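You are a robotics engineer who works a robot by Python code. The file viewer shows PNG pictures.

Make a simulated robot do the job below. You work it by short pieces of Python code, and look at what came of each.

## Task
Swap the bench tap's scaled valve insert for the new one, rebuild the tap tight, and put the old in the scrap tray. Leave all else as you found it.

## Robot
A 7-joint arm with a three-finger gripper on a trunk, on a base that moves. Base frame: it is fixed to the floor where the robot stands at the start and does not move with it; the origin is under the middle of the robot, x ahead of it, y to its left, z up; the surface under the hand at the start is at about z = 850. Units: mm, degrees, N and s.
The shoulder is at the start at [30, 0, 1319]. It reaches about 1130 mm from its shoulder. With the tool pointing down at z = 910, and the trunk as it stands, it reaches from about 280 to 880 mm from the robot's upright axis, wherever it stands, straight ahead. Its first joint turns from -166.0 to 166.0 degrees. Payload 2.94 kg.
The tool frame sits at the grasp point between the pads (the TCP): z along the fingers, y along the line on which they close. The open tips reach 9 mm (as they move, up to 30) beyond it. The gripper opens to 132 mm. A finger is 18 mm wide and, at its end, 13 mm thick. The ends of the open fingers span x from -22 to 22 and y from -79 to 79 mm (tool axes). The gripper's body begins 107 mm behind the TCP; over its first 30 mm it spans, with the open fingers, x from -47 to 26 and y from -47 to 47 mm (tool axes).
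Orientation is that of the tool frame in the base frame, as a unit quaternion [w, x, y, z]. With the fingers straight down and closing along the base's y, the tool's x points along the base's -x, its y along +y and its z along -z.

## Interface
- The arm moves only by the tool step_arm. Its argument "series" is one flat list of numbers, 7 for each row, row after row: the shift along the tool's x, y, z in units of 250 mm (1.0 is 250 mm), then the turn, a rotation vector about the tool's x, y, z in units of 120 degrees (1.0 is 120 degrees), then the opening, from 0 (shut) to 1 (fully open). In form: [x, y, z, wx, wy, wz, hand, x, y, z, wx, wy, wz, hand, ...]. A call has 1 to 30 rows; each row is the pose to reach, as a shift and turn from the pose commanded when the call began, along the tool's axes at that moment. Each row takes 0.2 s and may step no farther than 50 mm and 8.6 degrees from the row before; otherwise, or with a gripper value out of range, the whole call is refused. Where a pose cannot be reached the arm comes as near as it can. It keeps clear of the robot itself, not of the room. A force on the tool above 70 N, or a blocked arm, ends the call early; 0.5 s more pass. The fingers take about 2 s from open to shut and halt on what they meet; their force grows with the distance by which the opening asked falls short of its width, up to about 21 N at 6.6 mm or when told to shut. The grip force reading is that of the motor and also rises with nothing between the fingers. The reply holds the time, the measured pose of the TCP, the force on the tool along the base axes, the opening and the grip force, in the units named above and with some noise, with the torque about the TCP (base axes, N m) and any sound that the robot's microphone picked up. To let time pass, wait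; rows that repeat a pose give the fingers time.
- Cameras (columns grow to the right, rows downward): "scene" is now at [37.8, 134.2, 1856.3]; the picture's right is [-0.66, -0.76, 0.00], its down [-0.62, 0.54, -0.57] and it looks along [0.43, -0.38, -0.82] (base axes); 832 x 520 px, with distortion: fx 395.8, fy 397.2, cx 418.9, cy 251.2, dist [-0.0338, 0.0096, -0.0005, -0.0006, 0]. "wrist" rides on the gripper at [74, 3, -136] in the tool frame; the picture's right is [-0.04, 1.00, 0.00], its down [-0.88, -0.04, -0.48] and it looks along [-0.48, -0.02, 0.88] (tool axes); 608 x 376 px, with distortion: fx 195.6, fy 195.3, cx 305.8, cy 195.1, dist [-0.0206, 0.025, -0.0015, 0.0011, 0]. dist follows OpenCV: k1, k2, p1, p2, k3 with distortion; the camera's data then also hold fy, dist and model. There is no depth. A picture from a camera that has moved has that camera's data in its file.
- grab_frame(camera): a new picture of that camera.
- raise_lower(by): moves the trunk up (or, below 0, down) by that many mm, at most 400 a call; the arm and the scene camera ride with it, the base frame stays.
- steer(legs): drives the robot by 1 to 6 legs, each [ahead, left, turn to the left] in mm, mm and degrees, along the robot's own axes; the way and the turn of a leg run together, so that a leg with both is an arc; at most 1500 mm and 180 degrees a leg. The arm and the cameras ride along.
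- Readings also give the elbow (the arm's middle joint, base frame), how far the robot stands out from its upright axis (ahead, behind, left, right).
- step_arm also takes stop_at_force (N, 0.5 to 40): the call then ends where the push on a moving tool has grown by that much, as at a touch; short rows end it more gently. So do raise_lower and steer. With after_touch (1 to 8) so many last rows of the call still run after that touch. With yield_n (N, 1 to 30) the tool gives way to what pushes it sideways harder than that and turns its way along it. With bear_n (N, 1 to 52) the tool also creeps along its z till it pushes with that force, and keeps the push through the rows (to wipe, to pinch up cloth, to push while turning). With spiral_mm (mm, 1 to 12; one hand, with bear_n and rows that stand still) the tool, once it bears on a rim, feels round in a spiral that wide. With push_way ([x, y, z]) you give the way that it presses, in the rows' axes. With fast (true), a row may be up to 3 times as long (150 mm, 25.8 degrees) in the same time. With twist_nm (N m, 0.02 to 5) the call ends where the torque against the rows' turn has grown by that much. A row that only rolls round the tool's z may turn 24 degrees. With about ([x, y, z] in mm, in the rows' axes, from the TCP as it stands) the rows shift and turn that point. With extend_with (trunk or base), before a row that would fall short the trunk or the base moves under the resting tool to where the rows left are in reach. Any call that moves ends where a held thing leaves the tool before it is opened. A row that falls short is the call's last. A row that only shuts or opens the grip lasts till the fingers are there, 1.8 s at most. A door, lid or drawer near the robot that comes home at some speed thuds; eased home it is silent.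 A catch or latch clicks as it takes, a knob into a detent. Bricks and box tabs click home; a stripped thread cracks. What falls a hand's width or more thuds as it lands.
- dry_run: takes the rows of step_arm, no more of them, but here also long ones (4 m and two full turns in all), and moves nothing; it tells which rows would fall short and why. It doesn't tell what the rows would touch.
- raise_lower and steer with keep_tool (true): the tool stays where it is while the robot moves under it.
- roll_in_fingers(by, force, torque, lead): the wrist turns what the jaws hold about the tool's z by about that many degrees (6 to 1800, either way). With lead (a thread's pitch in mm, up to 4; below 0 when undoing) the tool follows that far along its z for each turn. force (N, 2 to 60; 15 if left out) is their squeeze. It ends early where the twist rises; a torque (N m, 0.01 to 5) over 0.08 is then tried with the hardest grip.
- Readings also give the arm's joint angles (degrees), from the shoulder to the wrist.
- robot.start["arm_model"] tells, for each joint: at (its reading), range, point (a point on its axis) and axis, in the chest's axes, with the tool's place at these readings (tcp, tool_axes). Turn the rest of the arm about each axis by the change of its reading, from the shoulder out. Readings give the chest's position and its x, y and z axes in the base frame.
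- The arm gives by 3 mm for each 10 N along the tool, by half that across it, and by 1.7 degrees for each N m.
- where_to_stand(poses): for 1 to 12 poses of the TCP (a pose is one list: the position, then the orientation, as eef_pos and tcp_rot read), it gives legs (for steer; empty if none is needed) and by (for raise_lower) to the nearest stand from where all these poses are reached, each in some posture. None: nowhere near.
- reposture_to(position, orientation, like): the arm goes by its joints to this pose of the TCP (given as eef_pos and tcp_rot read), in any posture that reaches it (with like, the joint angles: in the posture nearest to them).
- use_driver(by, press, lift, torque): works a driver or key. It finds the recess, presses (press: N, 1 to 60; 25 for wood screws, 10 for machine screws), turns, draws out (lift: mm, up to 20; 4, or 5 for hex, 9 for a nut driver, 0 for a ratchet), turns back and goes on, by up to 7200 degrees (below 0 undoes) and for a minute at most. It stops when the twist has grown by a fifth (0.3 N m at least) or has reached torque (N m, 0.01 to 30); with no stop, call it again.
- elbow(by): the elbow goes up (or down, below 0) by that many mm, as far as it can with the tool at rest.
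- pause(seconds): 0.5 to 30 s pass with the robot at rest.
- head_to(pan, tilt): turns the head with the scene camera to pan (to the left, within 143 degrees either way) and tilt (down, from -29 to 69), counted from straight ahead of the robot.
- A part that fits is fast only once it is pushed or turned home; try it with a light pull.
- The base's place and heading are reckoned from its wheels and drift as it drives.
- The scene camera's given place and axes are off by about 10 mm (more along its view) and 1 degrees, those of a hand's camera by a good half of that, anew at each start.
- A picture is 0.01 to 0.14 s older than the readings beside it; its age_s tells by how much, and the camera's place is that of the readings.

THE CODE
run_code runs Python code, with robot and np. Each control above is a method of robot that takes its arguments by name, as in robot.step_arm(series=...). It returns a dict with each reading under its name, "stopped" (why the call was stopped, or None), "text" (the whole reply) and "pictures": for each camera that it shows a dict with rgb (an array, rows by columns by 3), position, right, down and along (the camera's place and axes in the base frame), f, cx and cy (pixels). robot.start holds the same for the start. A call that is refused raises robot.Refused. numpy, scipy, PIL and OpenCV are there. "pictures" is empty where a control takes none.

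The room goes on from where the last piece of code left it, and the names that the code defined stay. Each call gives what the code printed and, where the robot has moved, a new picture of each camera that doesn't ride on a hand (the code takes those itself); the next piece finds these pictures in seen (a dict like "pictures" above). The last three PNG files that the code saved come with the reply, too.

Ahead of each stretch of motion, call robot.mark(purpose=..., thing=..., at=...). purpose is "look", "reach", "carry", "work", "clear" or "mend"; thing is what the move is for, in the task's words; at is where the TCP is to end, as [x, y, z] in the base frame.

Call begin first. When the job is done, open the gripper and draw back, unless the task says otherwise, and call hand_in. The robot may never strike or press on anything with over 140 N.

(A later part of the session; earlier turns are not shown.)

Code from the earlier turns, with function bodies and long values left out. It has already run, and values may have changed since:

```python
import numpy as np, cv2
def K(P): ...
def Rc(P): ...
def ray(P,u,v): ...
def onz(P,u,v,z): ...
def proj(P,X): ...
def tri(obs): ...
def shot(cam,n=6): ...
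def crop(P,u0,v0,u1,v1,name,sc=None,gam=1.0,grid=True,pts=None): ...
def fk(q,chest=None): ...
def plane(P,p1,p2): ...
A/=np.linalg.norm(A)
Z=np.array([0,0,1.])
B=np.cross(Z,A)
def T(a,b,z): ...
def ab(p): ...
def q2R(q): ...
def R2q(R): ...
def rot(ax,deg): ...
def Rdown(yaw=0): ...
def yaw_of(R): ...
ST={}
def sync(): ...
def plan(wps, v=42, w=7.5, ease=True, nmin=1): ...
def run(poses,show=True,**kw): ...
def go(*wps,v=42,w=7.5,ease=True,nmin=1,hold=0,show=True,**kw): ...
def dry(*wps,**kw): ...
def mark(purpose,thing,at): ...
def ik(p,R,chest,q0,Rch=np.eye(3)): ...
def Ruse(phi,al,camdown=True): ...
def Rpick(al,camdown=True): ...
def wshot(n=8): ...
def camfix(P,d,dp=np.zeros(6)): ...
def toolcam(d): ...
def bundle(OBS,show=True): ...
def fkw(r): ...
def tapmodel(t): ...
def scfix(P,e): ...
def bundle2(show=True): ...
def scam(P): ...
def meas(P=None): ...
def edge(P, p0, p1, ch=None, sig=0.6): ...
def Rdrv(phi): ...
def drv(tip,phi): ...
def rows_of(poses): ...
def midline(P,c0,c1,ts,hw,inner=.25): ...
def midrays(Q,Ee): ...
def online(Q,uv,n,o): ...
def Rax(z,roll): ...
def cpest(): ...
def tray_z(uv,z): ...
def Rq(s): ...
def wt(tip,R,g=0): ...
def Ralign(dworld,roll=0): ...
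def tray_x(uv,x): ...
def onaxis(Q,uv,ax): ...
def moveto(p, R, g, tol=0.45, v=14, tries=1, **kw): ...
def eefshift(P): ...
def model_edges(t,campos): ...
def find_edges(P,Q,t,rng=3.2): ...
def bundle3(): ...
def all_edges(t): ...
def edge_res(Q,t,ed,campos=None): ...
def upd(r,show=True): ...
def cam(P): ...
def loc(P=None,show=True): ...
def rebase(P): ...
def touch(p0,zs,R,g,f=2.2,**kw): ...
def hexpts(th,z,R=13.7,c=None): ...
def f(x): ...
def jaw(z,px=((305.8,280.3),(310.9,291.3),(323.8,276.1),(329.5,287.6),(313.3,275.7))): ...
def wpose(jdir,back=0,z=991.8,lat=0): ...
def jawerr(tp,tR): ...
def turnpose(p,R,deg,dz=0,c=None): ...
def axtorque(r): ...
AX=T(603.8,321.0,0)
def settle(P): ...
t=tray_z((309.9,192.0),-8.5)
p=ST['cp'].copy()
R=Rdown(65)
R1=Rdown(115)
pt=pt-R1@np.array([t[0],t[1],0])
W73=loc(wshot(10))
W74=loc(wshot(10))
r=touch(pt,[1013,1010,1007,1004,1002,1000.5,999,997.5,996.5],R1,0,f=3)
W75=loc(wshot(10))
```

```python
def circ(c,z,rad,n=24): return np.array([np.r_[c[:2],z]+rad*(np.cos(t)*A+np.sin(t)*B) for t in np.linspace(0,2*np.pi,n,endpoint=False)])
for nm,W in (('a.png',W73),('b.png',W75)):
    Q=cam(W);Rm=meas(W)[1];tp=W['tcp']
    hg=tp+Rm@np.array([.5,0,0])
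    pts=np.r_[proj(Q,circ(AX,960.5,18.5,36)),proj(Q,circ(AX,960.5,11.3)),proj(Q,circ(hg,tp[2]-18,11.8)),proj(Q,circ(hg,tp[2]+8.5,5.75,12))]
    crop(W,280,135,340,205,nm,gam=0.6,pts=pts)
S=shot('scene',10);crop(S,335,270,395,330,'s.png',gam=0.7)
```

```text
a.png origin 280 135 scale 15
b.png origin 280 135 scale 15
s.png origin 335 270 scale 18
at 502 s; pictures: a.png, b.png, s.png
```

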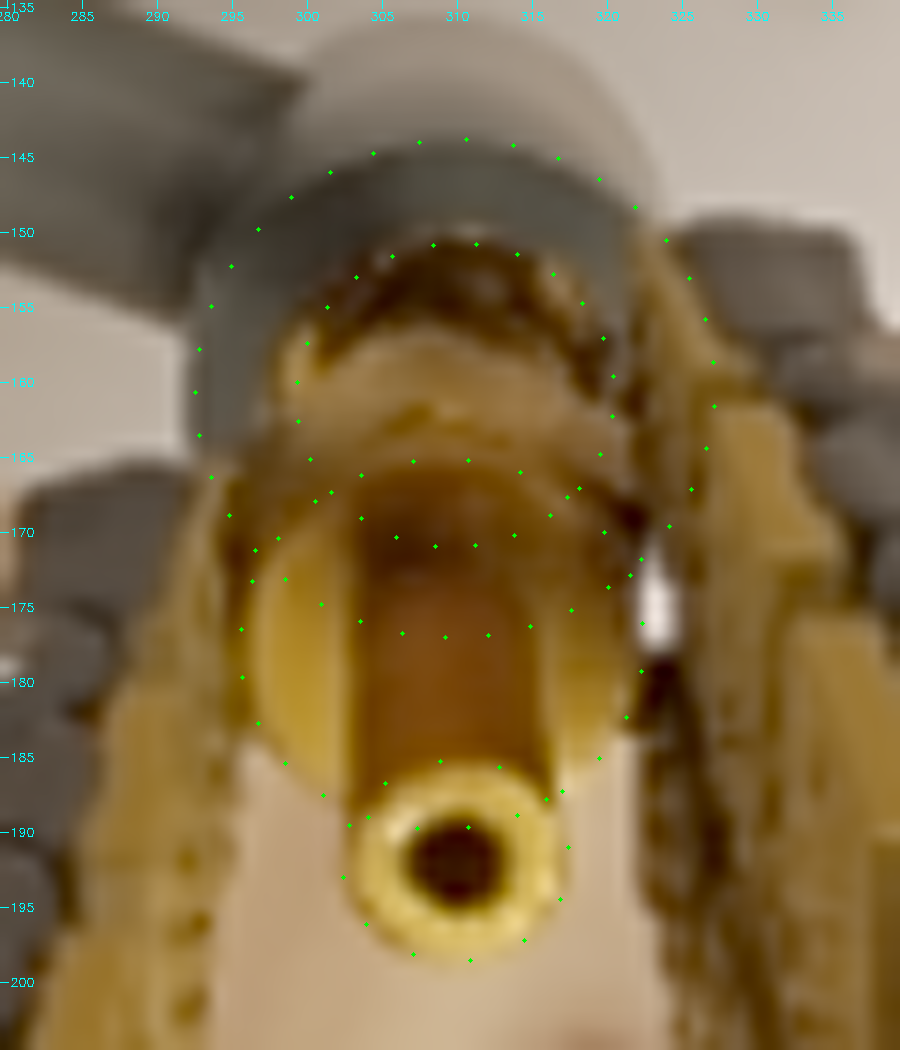

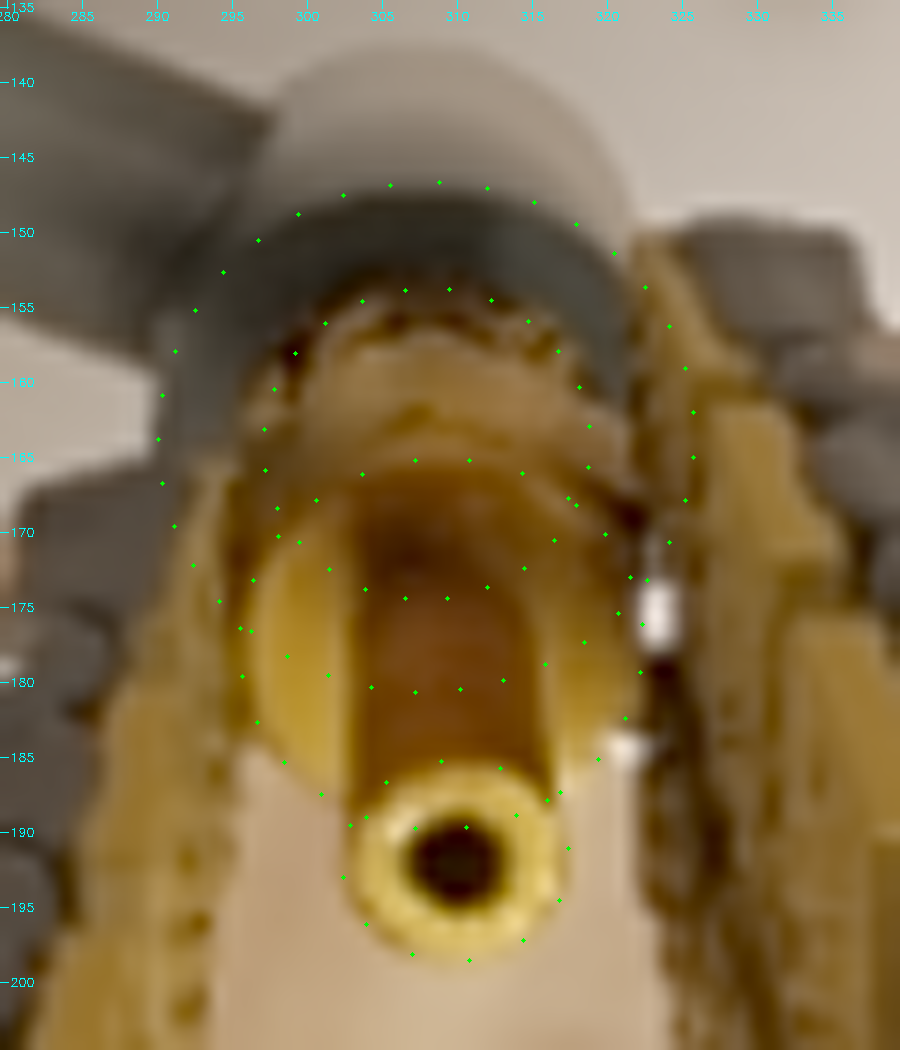

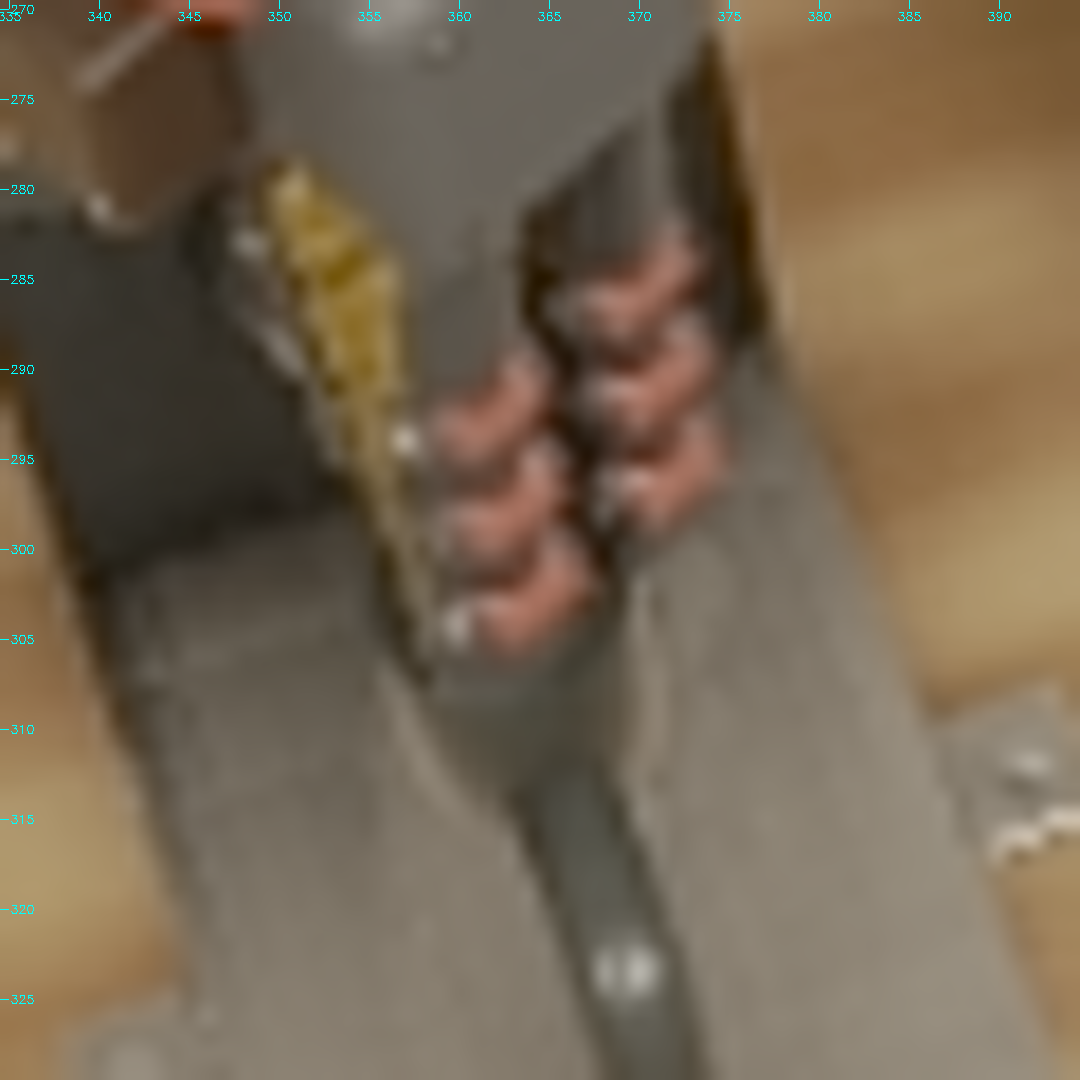

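```python
settle(W75)
pt2=pt+T(0.45,0.55,0)
mark('carry','headgear',pt2+Z*1000)
r=touch(pt2,[1014,1012.5,1010,1007,1004,1002,1000.5,999,997.5,996.5],R1,0,f=3)
W76=loc(wshot(10));crop(W76,270,125,350,205,'w.png',gam=0.8);print('err',ab(W76['tcp']-pt))
```

```text
t 504.8 abz [ 604.34  321.86 1001.18] yaw 115.1 zax [  0.27  -0.18 -57.3 ] F [-0.16  0.15  1.2 ] M [0.09 0.   0.01] open 23.9 ff 21.3 q [   7.   12.   44.  100.   -0.   24. -102.] stop stopped in row 10: the force on the tool changed by as much as was asked; the commanded pose now lies on the row's line, as far along as the tool got {}
loc [ 604.09  322.23 1000.98] vs readings [-0.25  0.38 -0.19] n 71 sd [0.16 0.14 0.26]
w.png origin 270 125 scale 13
err [   0.49    0.75 1000.98]
at 505 s; pictures: scene, w.png
```

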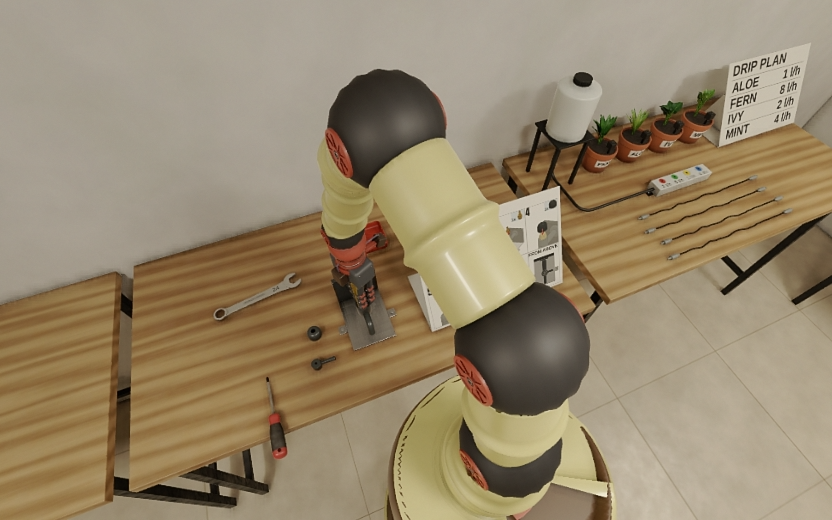

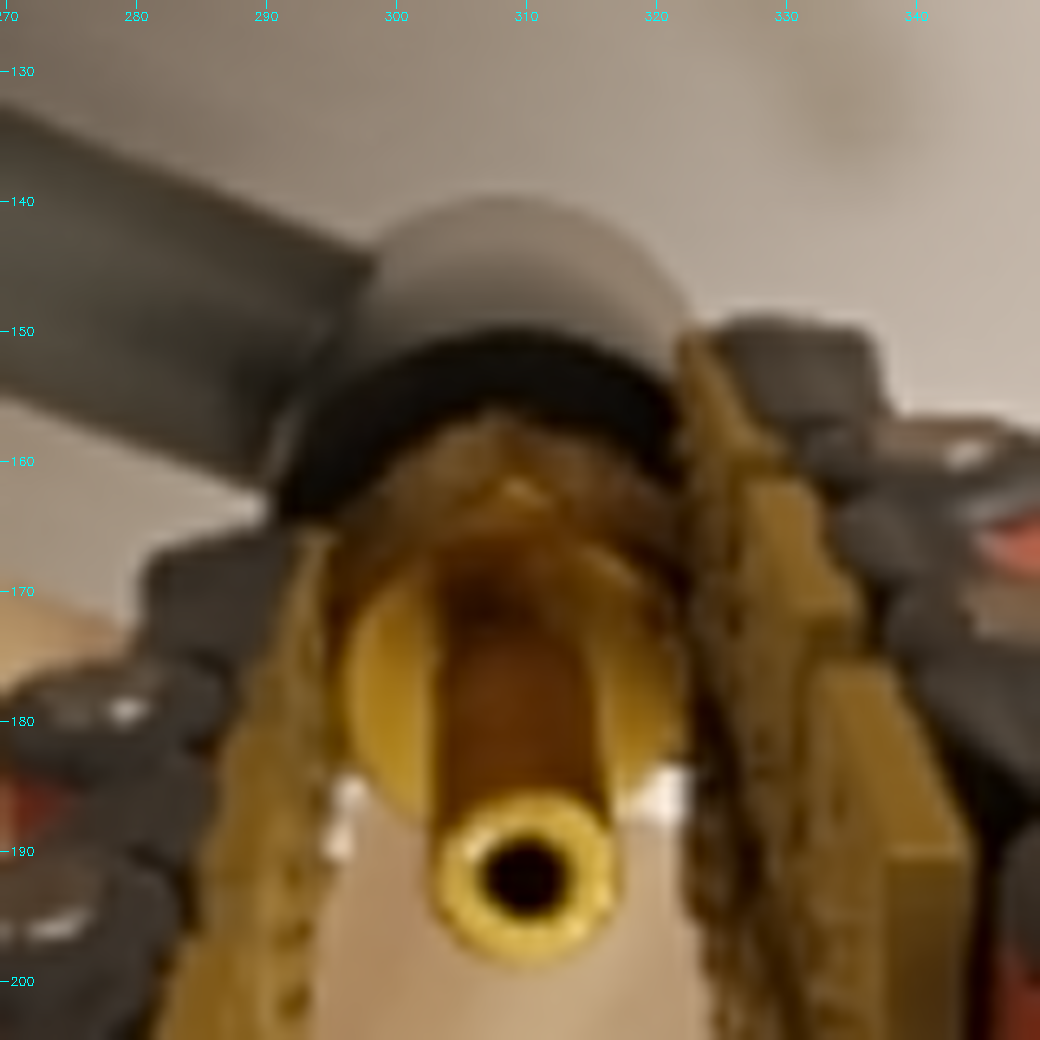

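```python
settle(W76)
p=pt+T(0.25,0.55,0)+Z*1000.6
mark('work','headgear',p)
r=run([(p,Rdown(115-a),0) for a in [4,12]+list(np.arange(26,241,14.25))],bear_n=4,twist_nm=0.3)
W77=loc(wshot(10));crop(W77,270,125,350,205,'w.png',gam=0.8);print('err',ab(W77['tcp']-AX));print(r['text'][-200:])
```

```text
t 508.8 abz [603.32 319.41 997.28] yaw -124.7 zax [  0.2    0.08 -57.3 ] F [ 0.53 -3.85  3.5 ] M [-0.15 -0.01  0.  ] open 23.9 ff 21.4 q [  7.  12.  44. 100.   0.  24. 137.] stop None {}
loc [603.08 319.79 997.51] vs readings [-0.24  0.38  0.23] n 68 sd [0.12 0.13 0.25]
w.png origin 270 125 scale 13
err [ -0.72  -1.21 997.51]
 0.1]
stands out: [582.0, 301.0, 272.0, 272.0]
chest position: [185.1, 155.1, 1317.5]
chest axes: [[1.0, -0.0043, -0.0038], [0.0043, 1.0, 0.0001], [0.0038, -0.0001, 1.0]]
head pan, tilt: [-41.0, 54.8]
at 509 s; pictures: scene, w.png
```

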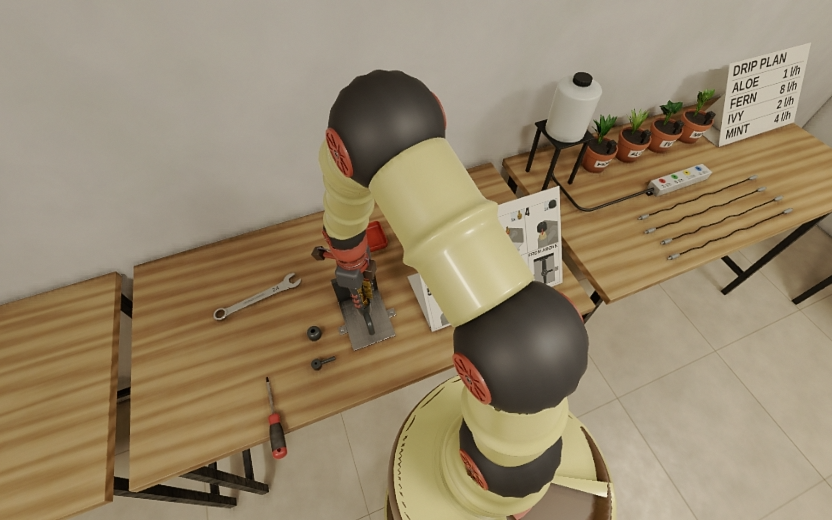

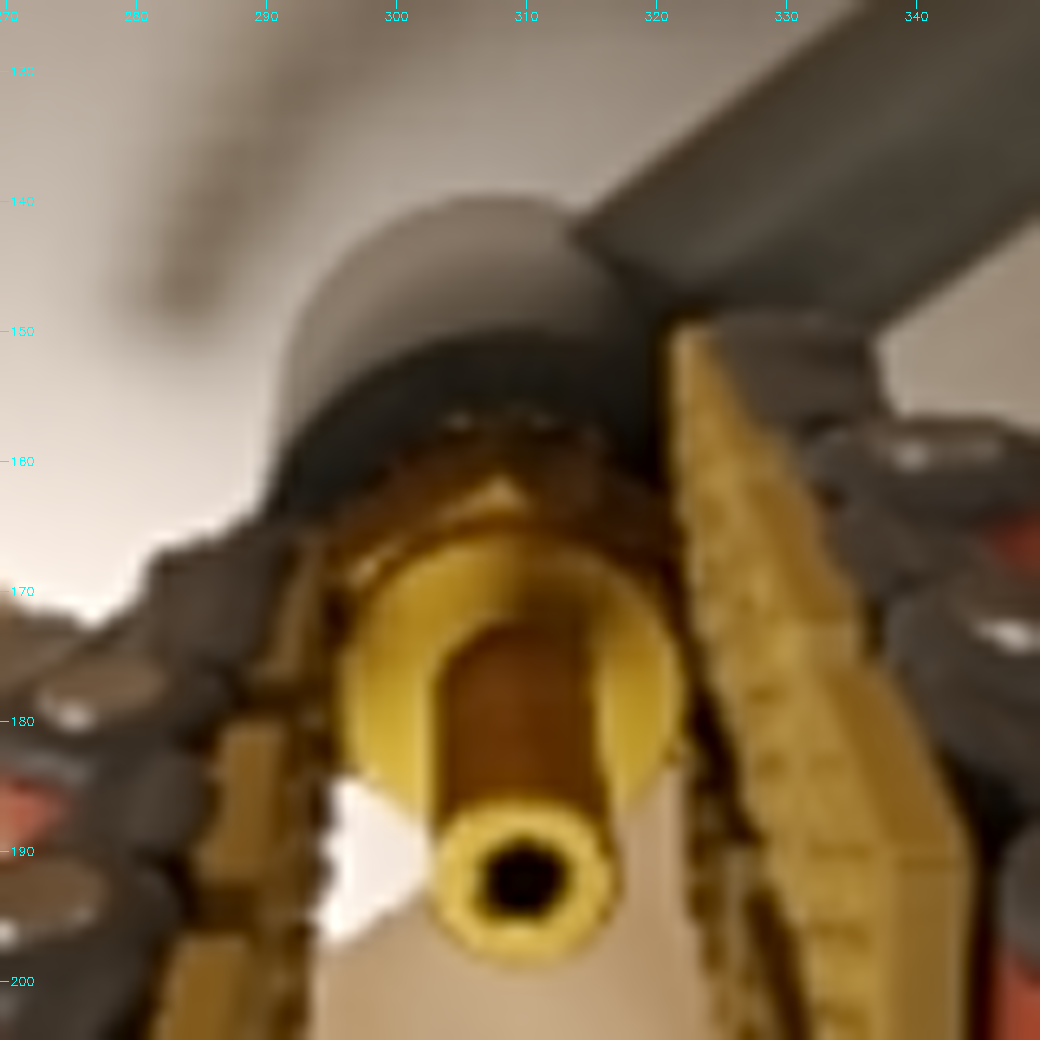

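```python
settle(W77)
def rollrows(p,y0,y1,g,step=22,lead=0):
    n=int(np.ceil(abs(y1-y0)/step))+1
    w=np.ones(n);w[0]=.5;w[-1]=.5;u=np.cumsum(w)/w.sum()
    return [(p+Z*lead*(y1-y0)*x/360,Rdown(y0+(y1-y0)*x),g) for x in u]
p0=ST['cp'].copy();pc=AX.copy();pc[2]=995.5
mark('work','headgear',pc)
r=run([(p0,Rdown(-125),34),(pc,Rdown(-125),34)]+rollrows(pc,-125,115,34))
W78=loc(wshot(10));crop(W78,270,125,350,205,'w.png',gam=0.8);print('err',ab(W78['tcp']-AX))
Q=cam(W78)
```

```text
t 512.5 abz [604.75 322.75 994.31] yaw 115.2 zax [ -0.22   0.01 -57.3 ] F [ 0.24 -0.66 -0.2 ] M [ 0.03 -0.01 -0.03] open 33.5 ff 0.1 q [   7.   13.   44.   99.    0.   24. -103.] stop None {}
loc [604.36 322.42 994.08] vs readings [-0.39 -0.33 -0.23] n 69 sd [0.17 0.12 0.25]
w.png origin 270 125 scale 13
err [  0.56   1.42 994.08]
at 512 s; pictures: scene, w.png
```

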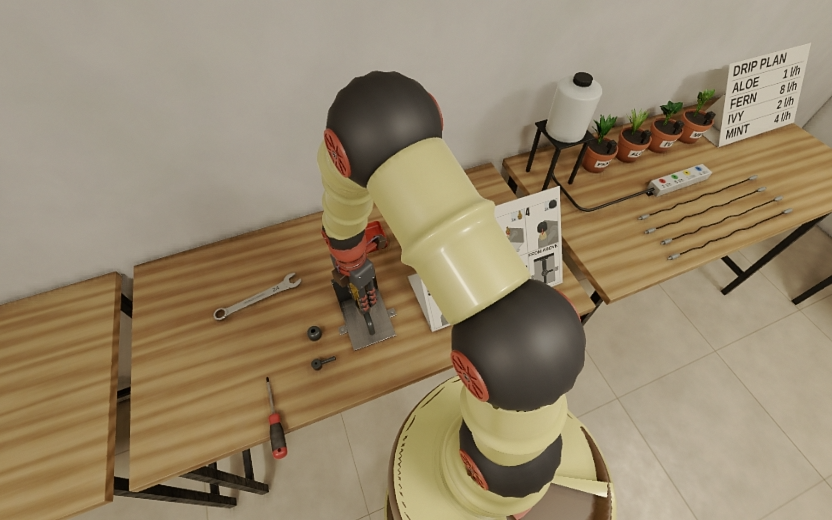

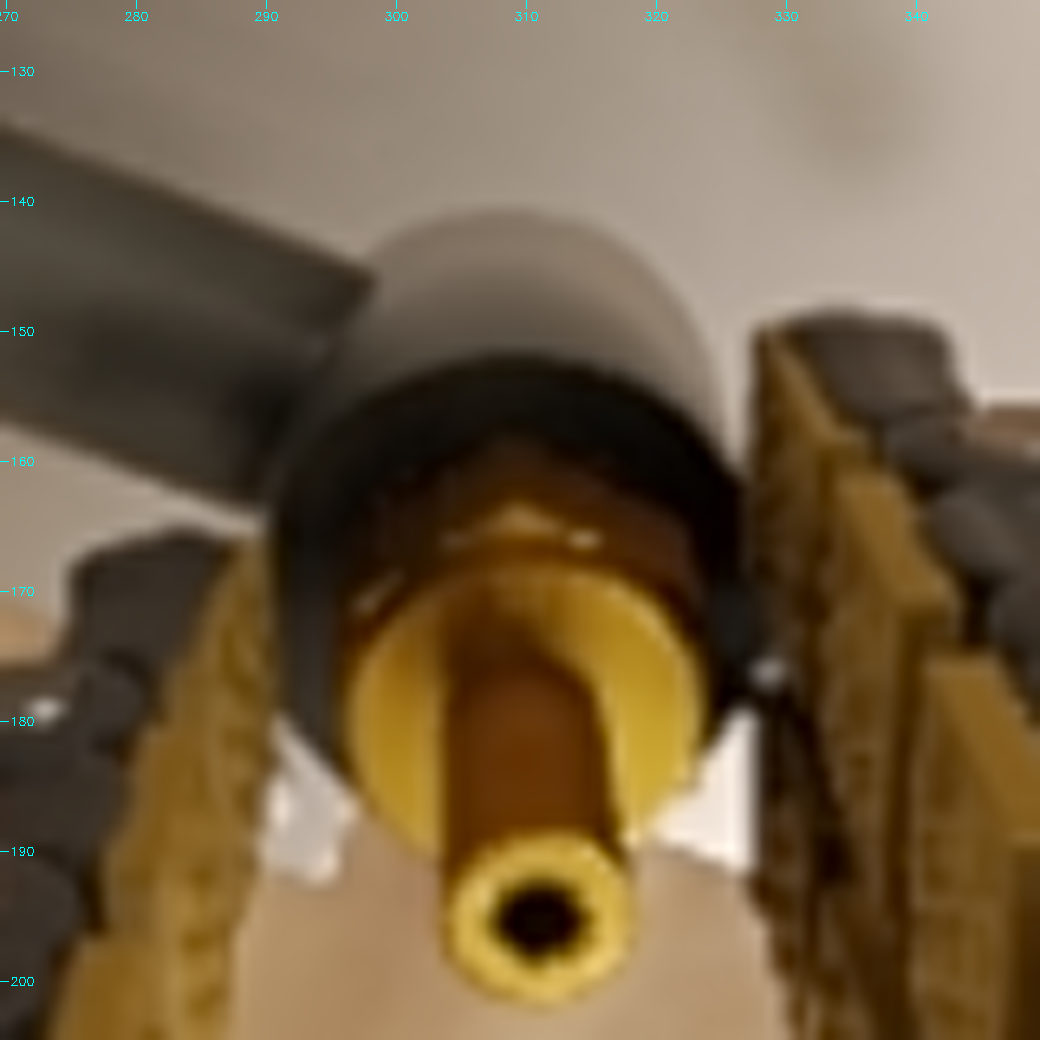

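```python
print('spindle top',ab(onaxis(Q,(310.9,195.2),AX)))
pc=ST['cp']+T(-.3,-.7,0.7)
r=run([(pc,Rdown(115),34),(pc,Rdown(115),0)])
r=run(rollrows(pc,115,-125,0,step=18,lead=1.5),twist_nm=0.25)
W79=loc(wshot(10));crop(W79,270,125,350,205,'w.png',gam=0.8);print('err',ab(W79['tcp']-AX))
```

```text
spindle top [ 604.32  321.26 1008.56]
t 514.1 abz [603.78 321.65 994.2 ] yaw 115.0 zax [ -0.17   0.01 -57.3 ] F [ 3.49 -3.53  0.1 ] M [-0.01 -0.03  0.01] open 23.7 ff 21.0 q [   7.   13.   44.   99.    0.   24. -102.] stop None {}
t 517.5 abz [603.38 320.32 993.13] yaw -124.8 zax [ -0.2  -0.1 -57.3] F [ 2.17 -2.51  0.5 ] M [-0.06 -0.07  0.02] open 23.7 ff 21.0 q [  7.  13.  43. 100.  -0.  24. 138.] stop None {}
loc [604.05 320.9  993.28] vs readings [0.66 0.58 0.15] n 69 sd [0.12 0.13 0.23]
w.png origin 270 125 scale 13
err [  0.25  -0.1  993.28]
at 517 s; pictures: scene, w.png
```

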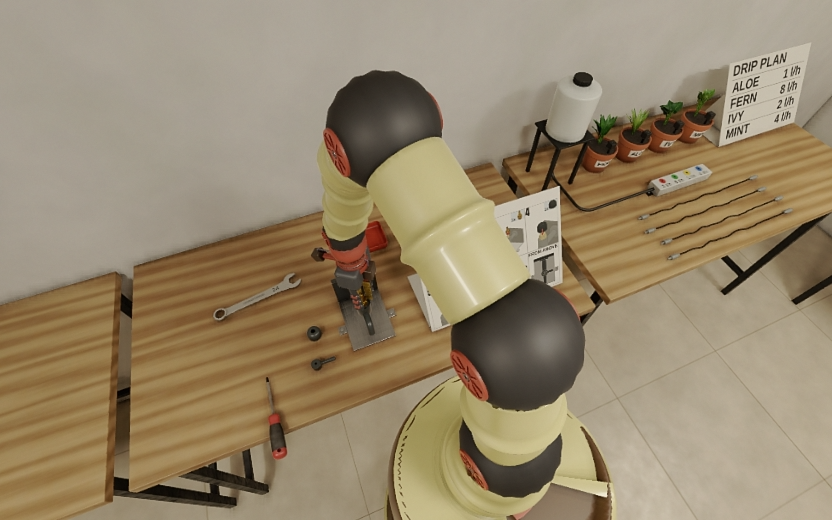

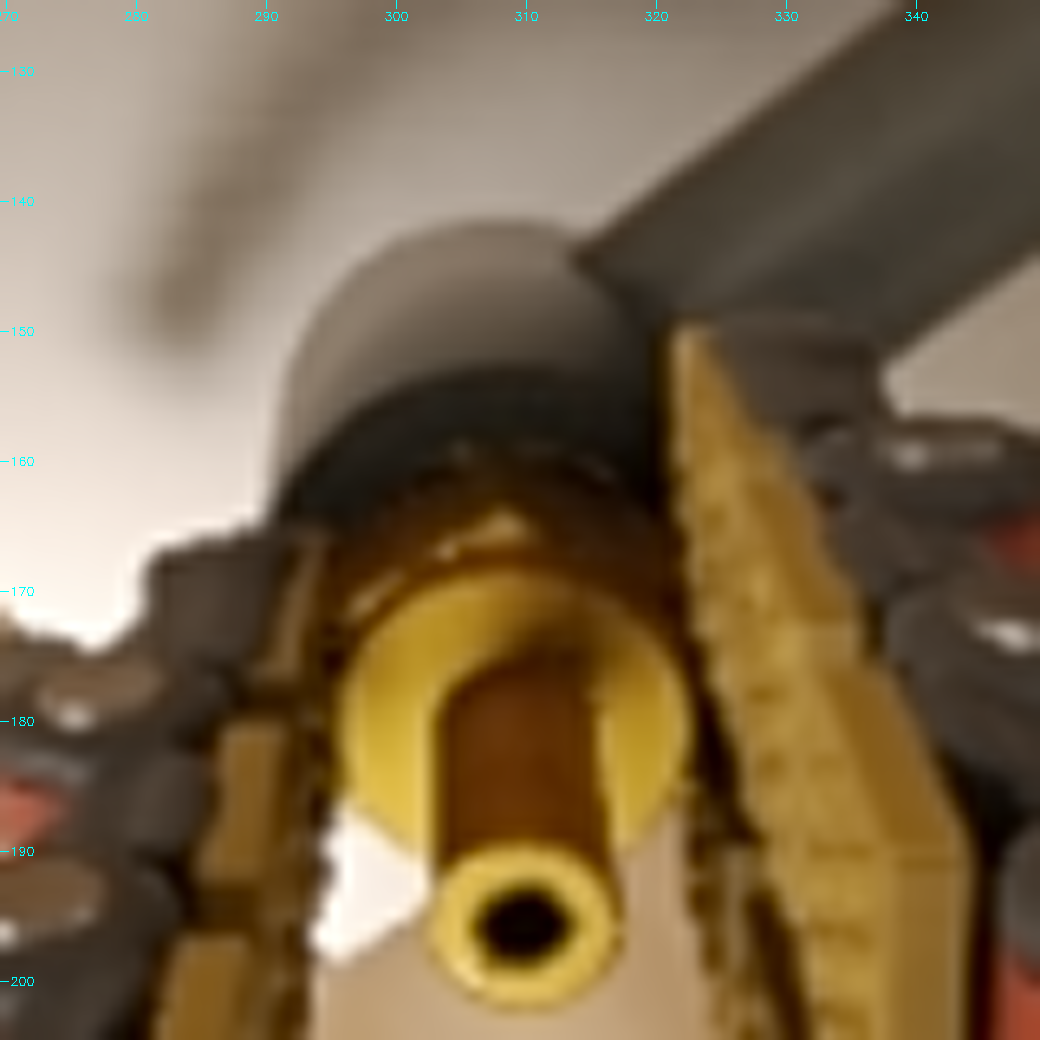

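```python
pc=pc+T(.4,-.45,0)
def stroke(yend=-125):
    p0=ST['cp'].copy();y0=yaw_of(ST['cR'])
    r=run([(p0,ST['cR'],34),(pc,ST['cR'],34)]+rollrows(pc,y0,115,34)+[(pc,Rdown(115),0)])
    r=run(rollrows(pc,115,yend,0,step=18,lead=1.5),twist_nm=0.25)
    return r
for k in range(2):
    r=stroke()
    W80=loc(wshot(10));print('err',ab(W80['tcp']-AX))
    if r['stopped']:break
crop(W80,270,125,350,205,'w.png',gam=0.8)
```

```text
t 522.4 abz [603.71 322.37 994.5 ] yaw 115.1 zax [ -0.08   0.13 -57.3 ] F [2.97 0.   0.  ] M [ 0.04 -0.05 -0.02] open 23.7 ff 20.5 q [   7.   13.   43.  100.    0.   24. -103.] stop None {}
t 525.9 abz [604.08 319.64 993.5 ] yaw -124.7 zax [ -0.12  -0.09 -57.3 ] F [ 0.47 -1.32  1.3 ] M [ 0.01 -0.05  0.02] open 23.7 ff 20.6 q [  7.  14.  42. 100.  -0.  24. 137.] stop None {}
loc [603.35 319.94 993.78] vs readings [-0.73  0.3   0.28] n 70 sd [0.12 0.13 0.24]
err [ -0.45  -1.06 993.78]
t 530.4 abz [603.98 321.89 994.73] yaw 115.2 zax [  0.11   0.26 -57.3 ] F [1.04 0.37 0.1 ] M [ 0.05 -0.05 -0.02] open 23.7 ff 21.3 q [   7.   14.   42.  100.    1.   23. -103.] stop None {}
t 533.8 abz [603.55 320.35 993.14] yaw -125.0 zax [ -0.05  -0.04 -57.3 ] F [ 2.24 -3.87  1.1 ] M [ 0.04 -0.02  0.01] open 23.7 ff 21.3 q [  7.  14.  42. 100.  -0.  23. 138.] stop None {}
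loc [603.74 320.48 994.12] vs readings [0.19 0.13 0.98] n 69 sd [0.12 0.13 0.25]
err [ -0.06  -0.52 994.12]
w.png origin 270 125 scale 13
at 534 s; pictures: scene, w.png
```

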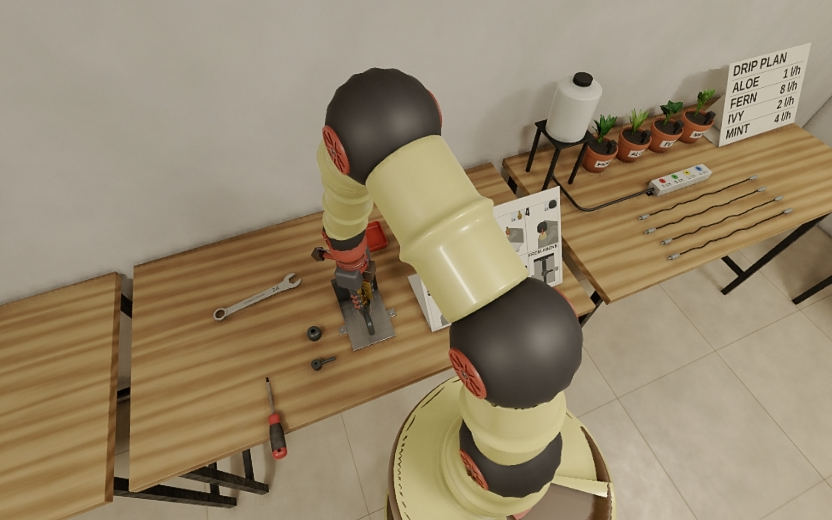

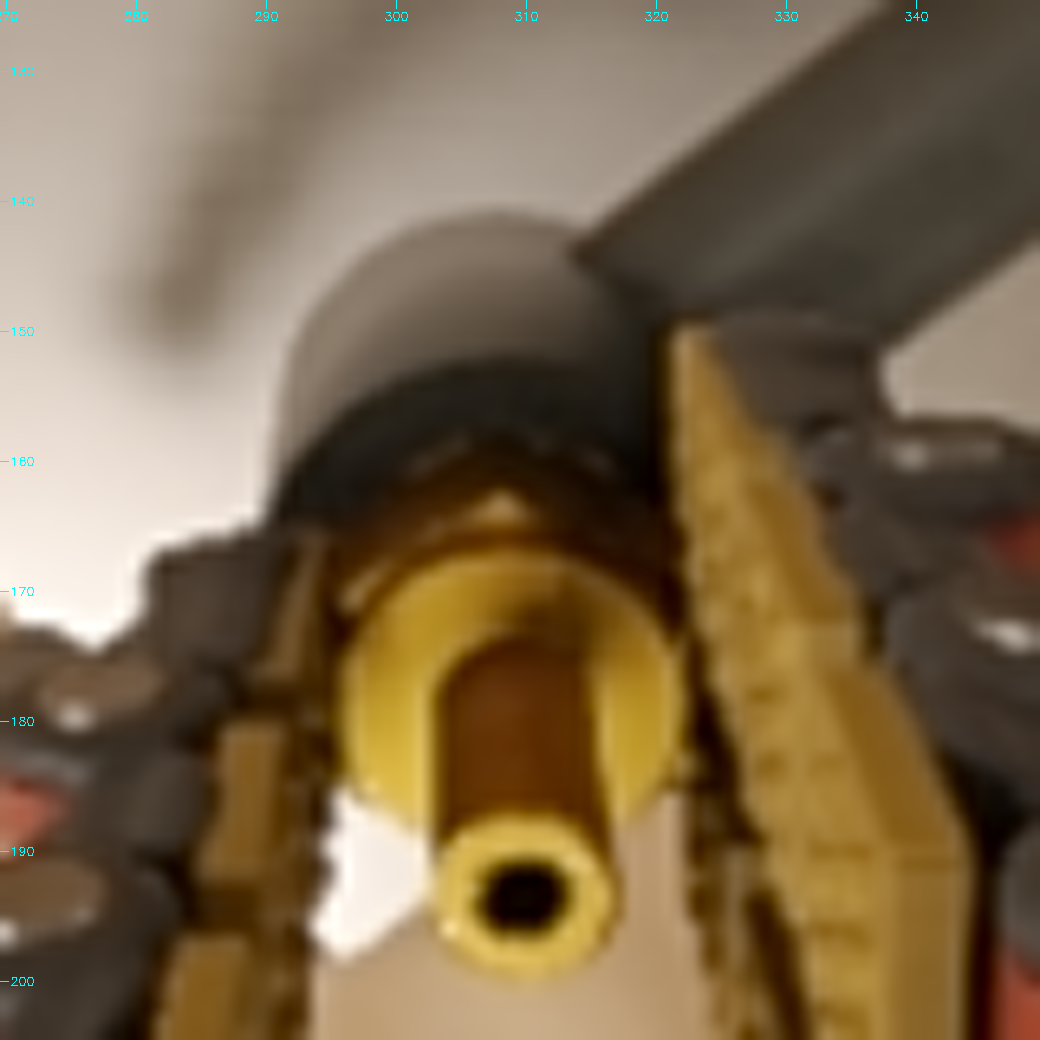

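```python
for k in range(2):
    r=stroke()
    W81=loc(wshot(10));print('err',ab(W81['tcp']-AX))
    if r['stopped']:break
crop(W81,270,125,350,205,'w.png',gam=0.8)
```

```text
t 539.5 abz [604.15 321.96 994.64] yaw 115.2 zax [ -0.35  -0.08 -57.3 ] F [1.9  0.04 0.3 ] M [ 0.02 -0.05  0.01] open 23.7 ff 20.3 q [   7.   14.   42.  100.    0.   24. -103.] stop None {}
t 542.8 abz [604.25 319.56 993.29] yaw -125.2 zax [  0.13   0.12 -57.3 ] F [ 2.23 -2.39  0.8 ] M [-0.11 -0.27  0.05] open 23.7 ff 21.3 q [  7.  14.  42. 101.   0.  23. 138.] stop None {}
loc [603.71 320.61 993.5 ] vs readings [-0.54  1.05  0.21] n 67 sd [0.12 0.13 0.23]
err [ -0.09  -0.39 993.5 ]
t 547.8 abz [603.54 322.52 994.22] yaw 114.9 zax [ -0.33  -0.1  -57.3 ] F [ 1.59 -0.28  0.  ] M [ 0.02 -0.    0.03] open 23.7 ff 21.5 q [   7.   14.   42.  100.    0.   24. -102.] stop None {}
t 551.2 abz [603.72 319.34 993.04] yaw -124.8 zax [ -0.04  -0.04 -57.3 ] F [ 1.76 -2.24  0.1 ] M [-0.15 -0.21  0.1 ] open 23.7 ff 21.5 q [  7.  14.  42. 101.  -0.  23. 138.] stop None {}
loc [603.4  320.15 993.11] vs readings [-0.32  0.81  0.07] n 70 sd [0.15 0.13 0.25]
err [ -0.4   -0.85 993.11]
w.png origin 270 125 scale 13
at 551 s; pictures: scene, w.png
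```

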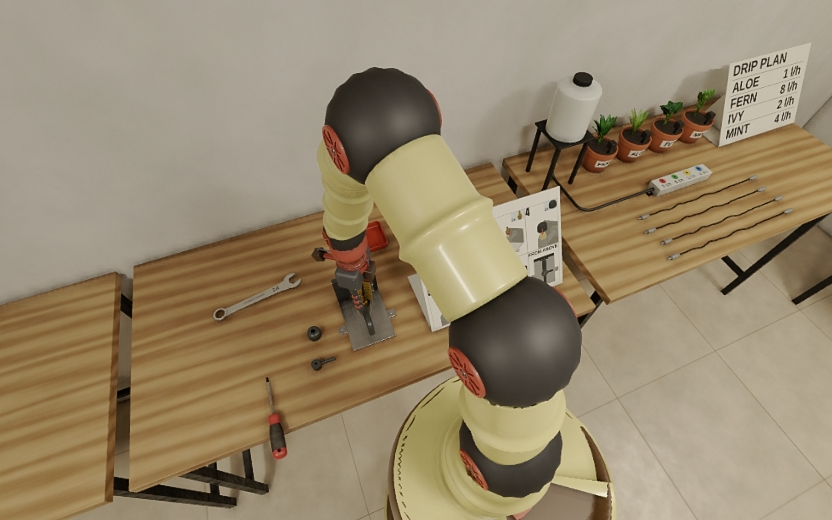

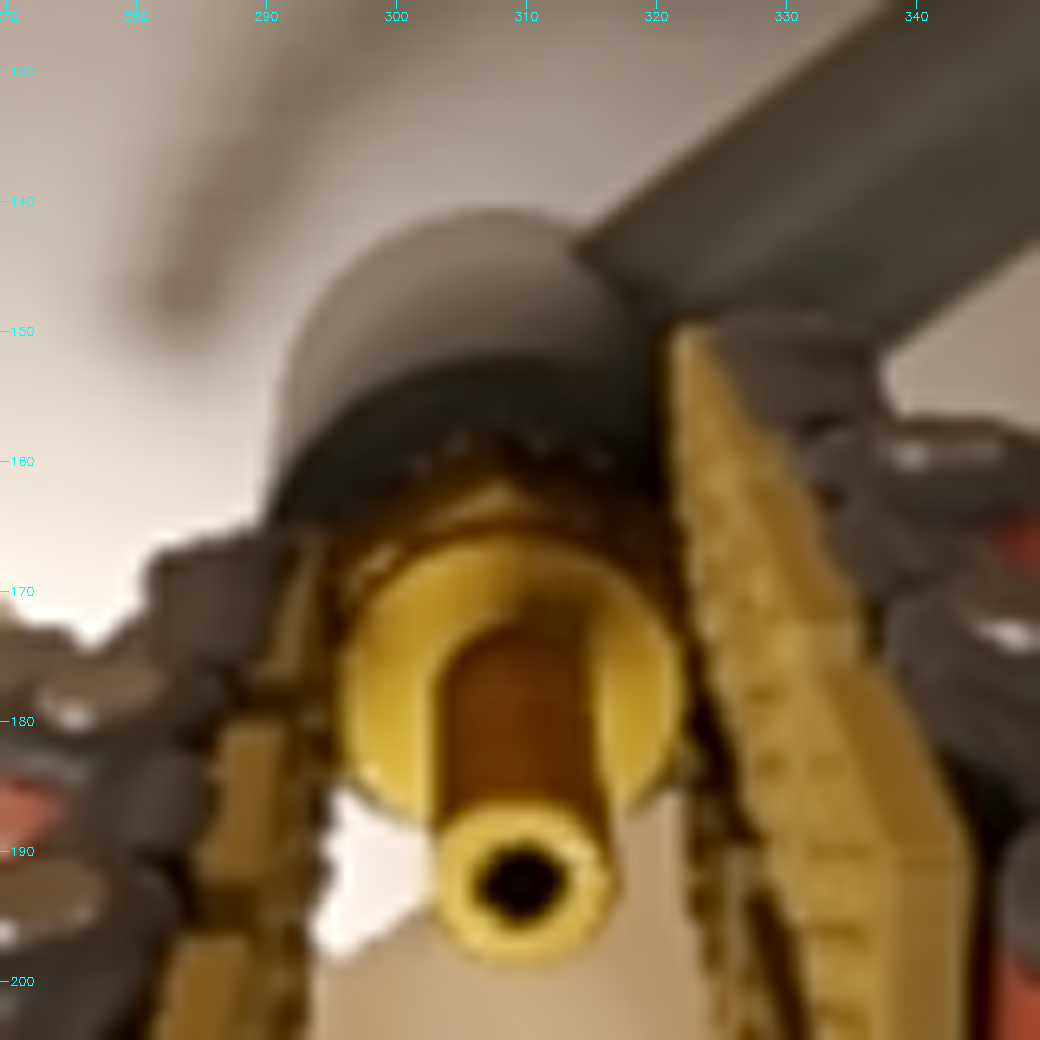

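```python
r=stroke()
W82=loc(wshot(10));print('err',ab(W82['tcp']-AX));print(r['text'])
crop(W82,270,125,350,205,'w.png',gam=0.8)
```

```text
t 556.0 abz [603.89 321.94 995.31] yaw 115.2 zax [ -0.06  -0.09 -57.3 ] F [2.65 1.8  0.9 ] M [ 0.02 -0.03 -0.01] open 23.7 ff 20.6 q [   7.   14.   42.  101.    0.   23. -102.] stop None {}
t 557.3 abz [605.01 322.83 995.07] yaw 86.9 zax [  0.02  -0.04 -57.3 ] F [-0.25  1.29  1.  ] M [ 0.04 -0.04 -0.1 ] open 23.7 ff 20.7 q [  7.  14.  42. 101.   0.  24. -74.] stop stopped in row 3: the torque grew by the amount asked; the commanded pose is now the measured one {}
loc [604.03 322.63 994.74] vs readings [-0.98 -0.2  -0.34] n 70 sd [0.17 0.13 0.22]
err [  0.23   1.63 994.74]
time_s: 557.3
eef_pos: [678.8, 99.3, 995.6]
tcp_rot: [0.0, -0.554, 0.833, -0.001]
force: [0.2, 1.3, 1.0]
torque: [0.02, -0.05, -0.1]
opening: 23.7
finger_force: 20.7
joint angles: [6.7, 14.1, 41.6, 100.6, 0.1, 23.5, -74.3]
elbow: [470.7, 122.6, 1626.6]
joints allow a turn about the tool's z of: [240.0, -90.0]
trunk travel left (down, up): [-382.0, 158.0]
robot x, y, heading: [178.7, 152.8, -0.0]
stands out: [554.0, 301.0, 272.0, 272.0]
chest position: [185.3, 155.7, 1319.1]
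chest axes: [[1.0, -0.0044, -0.0041], [0.0044, 1.0, -0.0006], [0.0041, 0.0006, 1.0]]
head pan, tilt: [-41.0, 54.8]
stopped in row 3: the torque grew by the amount asked; the commanded pose is now the measured one
w.png origin 270 125 scale 13
at 557 s; pictures: scene, w.png
```

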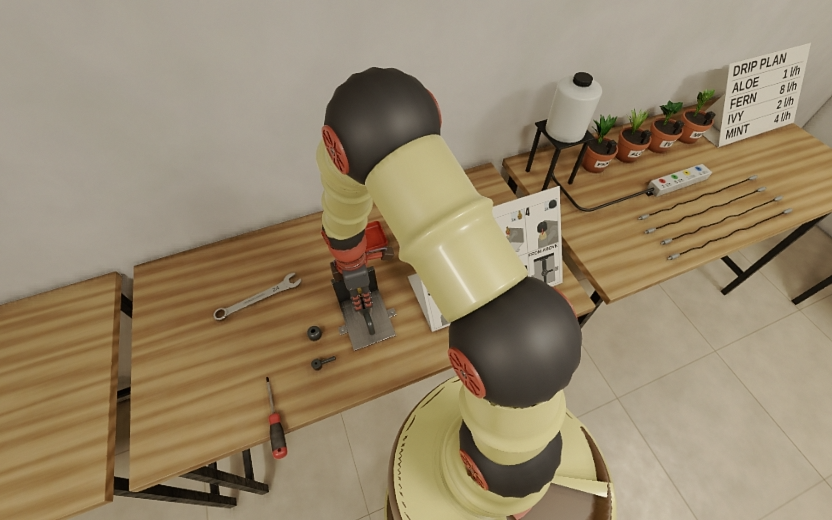

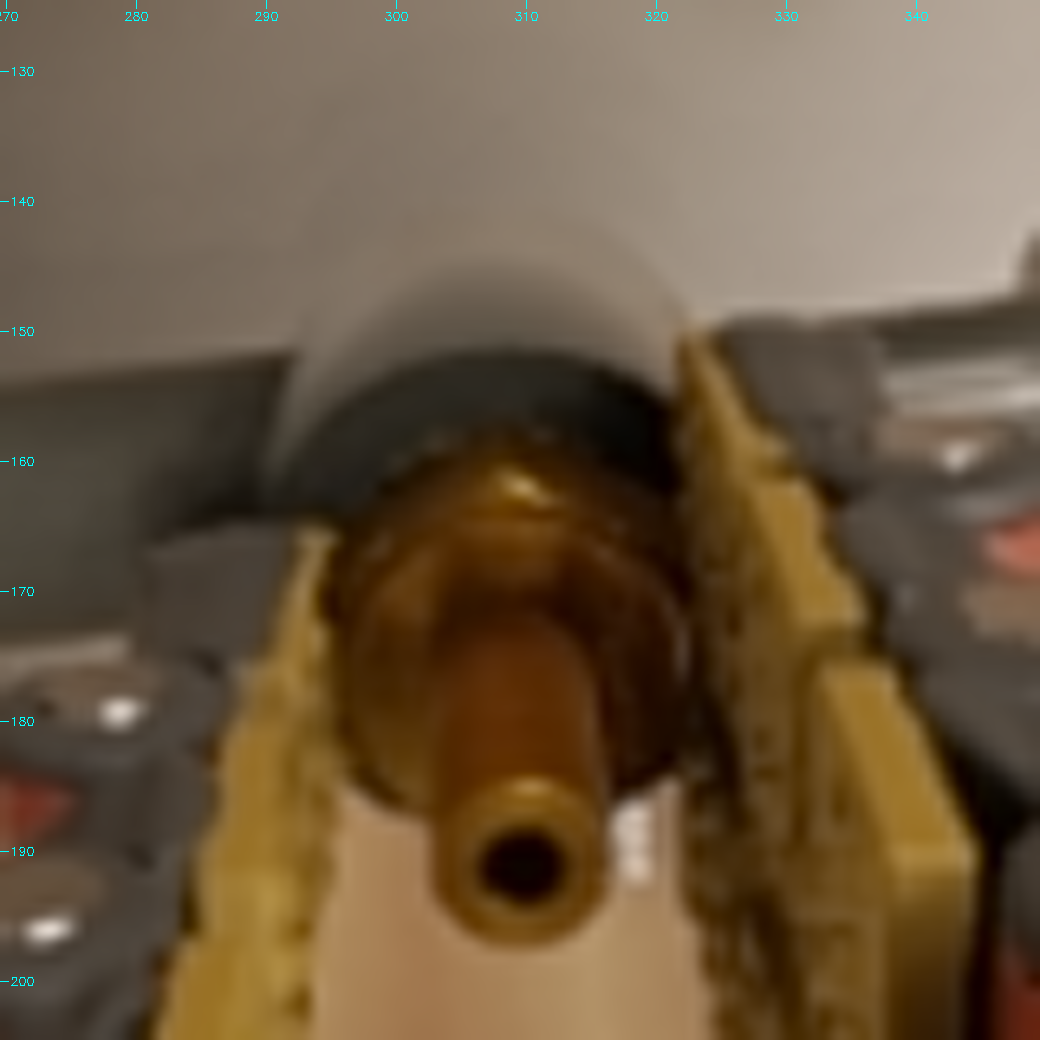

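```python
p=ST['cp'].copy();y0=yaw_of(ST['cR']);R0=ST['cR'].copy()
r=run([(p,rot(Z,-a)@R0,0) for a in np.arange(1.5,24.1,1.5)],twist_nm=0.55)
W83=loc(wshot(10));print('err',ab(W83['tcp']-AX));print(r['text'][:250])
crop(W83,270,125,350,205,'w.png',gam=0.7)
```

```text
t 562.8 abz [605.15 322.55 994.82] yaw 63.9 zax [ -0.06  -0.1  -57.3 ] F [ 2.06 -0.11  0.3 ] M [ 0.   -0.03  0.26] open 24.5 ff 20.5 q [  7.  14.  42. 101.  -0.  23. -51.] stop None {}
loc [604.6  322.52 994.34] vs readings [-0.55 -0.03 -0.48] n 73 sd [0.16 0.14 0.2 ]
err [  0.8    1.52 994.34]
time_s: 562.8
eef_pos: [679.2, 99.1, 995.5]
tcp_rot: [0.0, -0.376, 0.927, 0.0]
force: [1.9, -0.8, 0.3]
torque: [-0.01, -0.03, 0.26]
opening: 24.5
finger_force: 20.5
joint angles: [6.6, 14.0, 41.7, 100.6, -0.1, 23.4, -50.9]
elbow: [468.6, 122.2, 1624.
w.png origin 270 125 scale 13
at 563 s; pictures: scene, w.png
```

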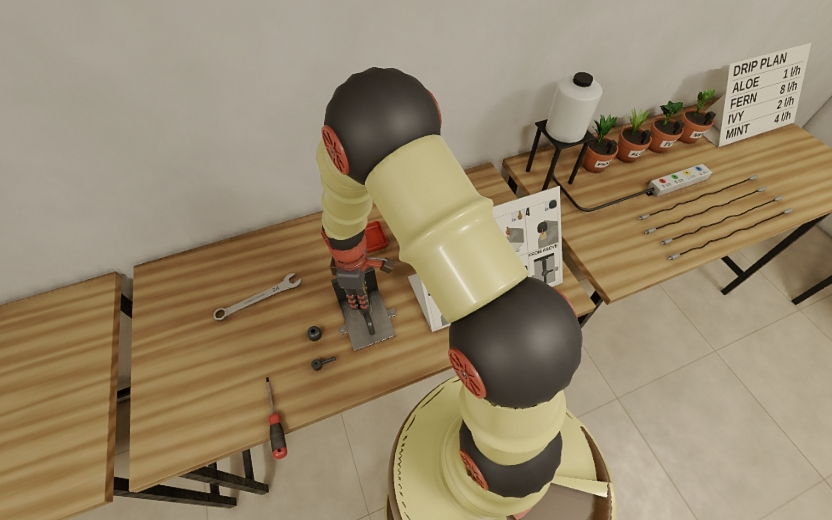

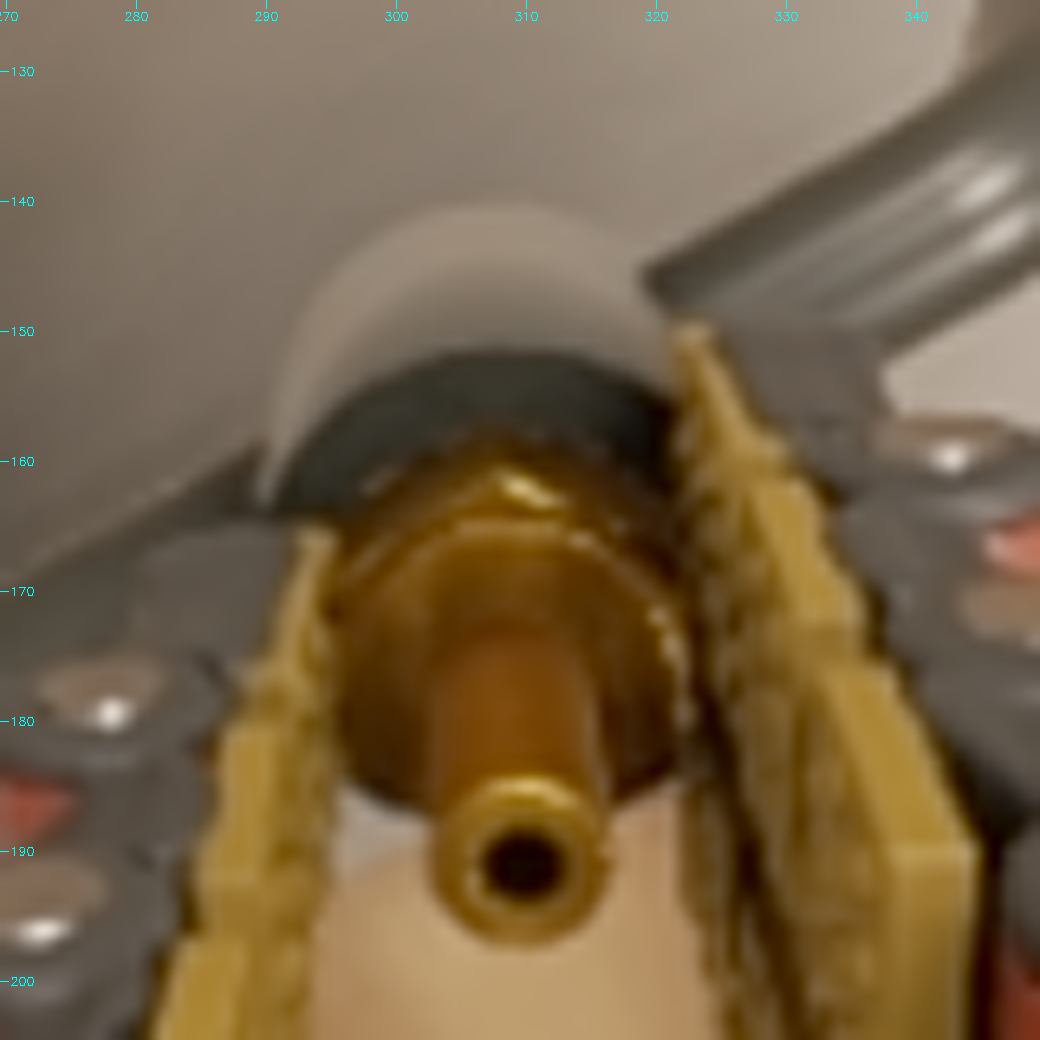

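```python
for i in range(38,58):
    W=globals()['W%d'%i]
    print(i,ab(W['tp']).round(1),'yaw %.1f'%yaw_of(W['tR']),W['open'],'tcp' in W)
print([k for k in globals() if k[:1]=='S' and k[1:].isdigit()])
```

```text
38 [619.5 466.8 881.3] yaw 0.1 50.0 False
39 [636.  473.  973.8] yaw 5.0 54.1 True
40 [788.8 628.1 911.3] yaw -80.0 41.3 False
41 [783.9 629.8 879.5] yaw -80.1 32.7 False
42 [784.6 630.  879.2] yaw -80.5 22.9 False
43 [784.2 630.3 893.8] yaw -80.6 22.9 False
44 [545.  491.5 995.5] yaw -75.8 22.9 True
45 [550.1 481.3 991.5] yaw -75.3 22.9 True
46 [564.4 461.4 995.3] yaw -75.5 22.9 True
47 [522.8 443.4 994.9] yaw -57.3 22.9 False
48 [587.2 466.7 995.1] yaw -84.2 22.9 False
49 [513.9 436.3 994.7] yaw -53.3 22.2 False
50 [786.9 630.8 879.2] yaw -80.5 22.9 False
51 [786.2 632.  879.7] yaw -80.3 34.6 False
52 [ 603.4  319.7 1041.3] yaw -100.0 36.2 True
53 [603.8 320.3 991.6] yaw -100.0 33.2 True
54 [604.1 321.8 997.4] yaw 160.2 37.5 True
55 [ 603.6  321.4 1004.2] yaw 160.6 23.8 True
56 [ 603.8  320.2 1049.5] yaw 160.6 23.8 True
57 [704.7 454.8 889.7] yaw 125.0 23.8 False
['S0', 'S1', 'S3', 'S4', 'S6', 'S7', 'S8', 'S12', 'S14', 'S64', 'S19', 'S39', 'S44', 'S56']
at 563 s; pictures: none, as the robot has not moved
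```

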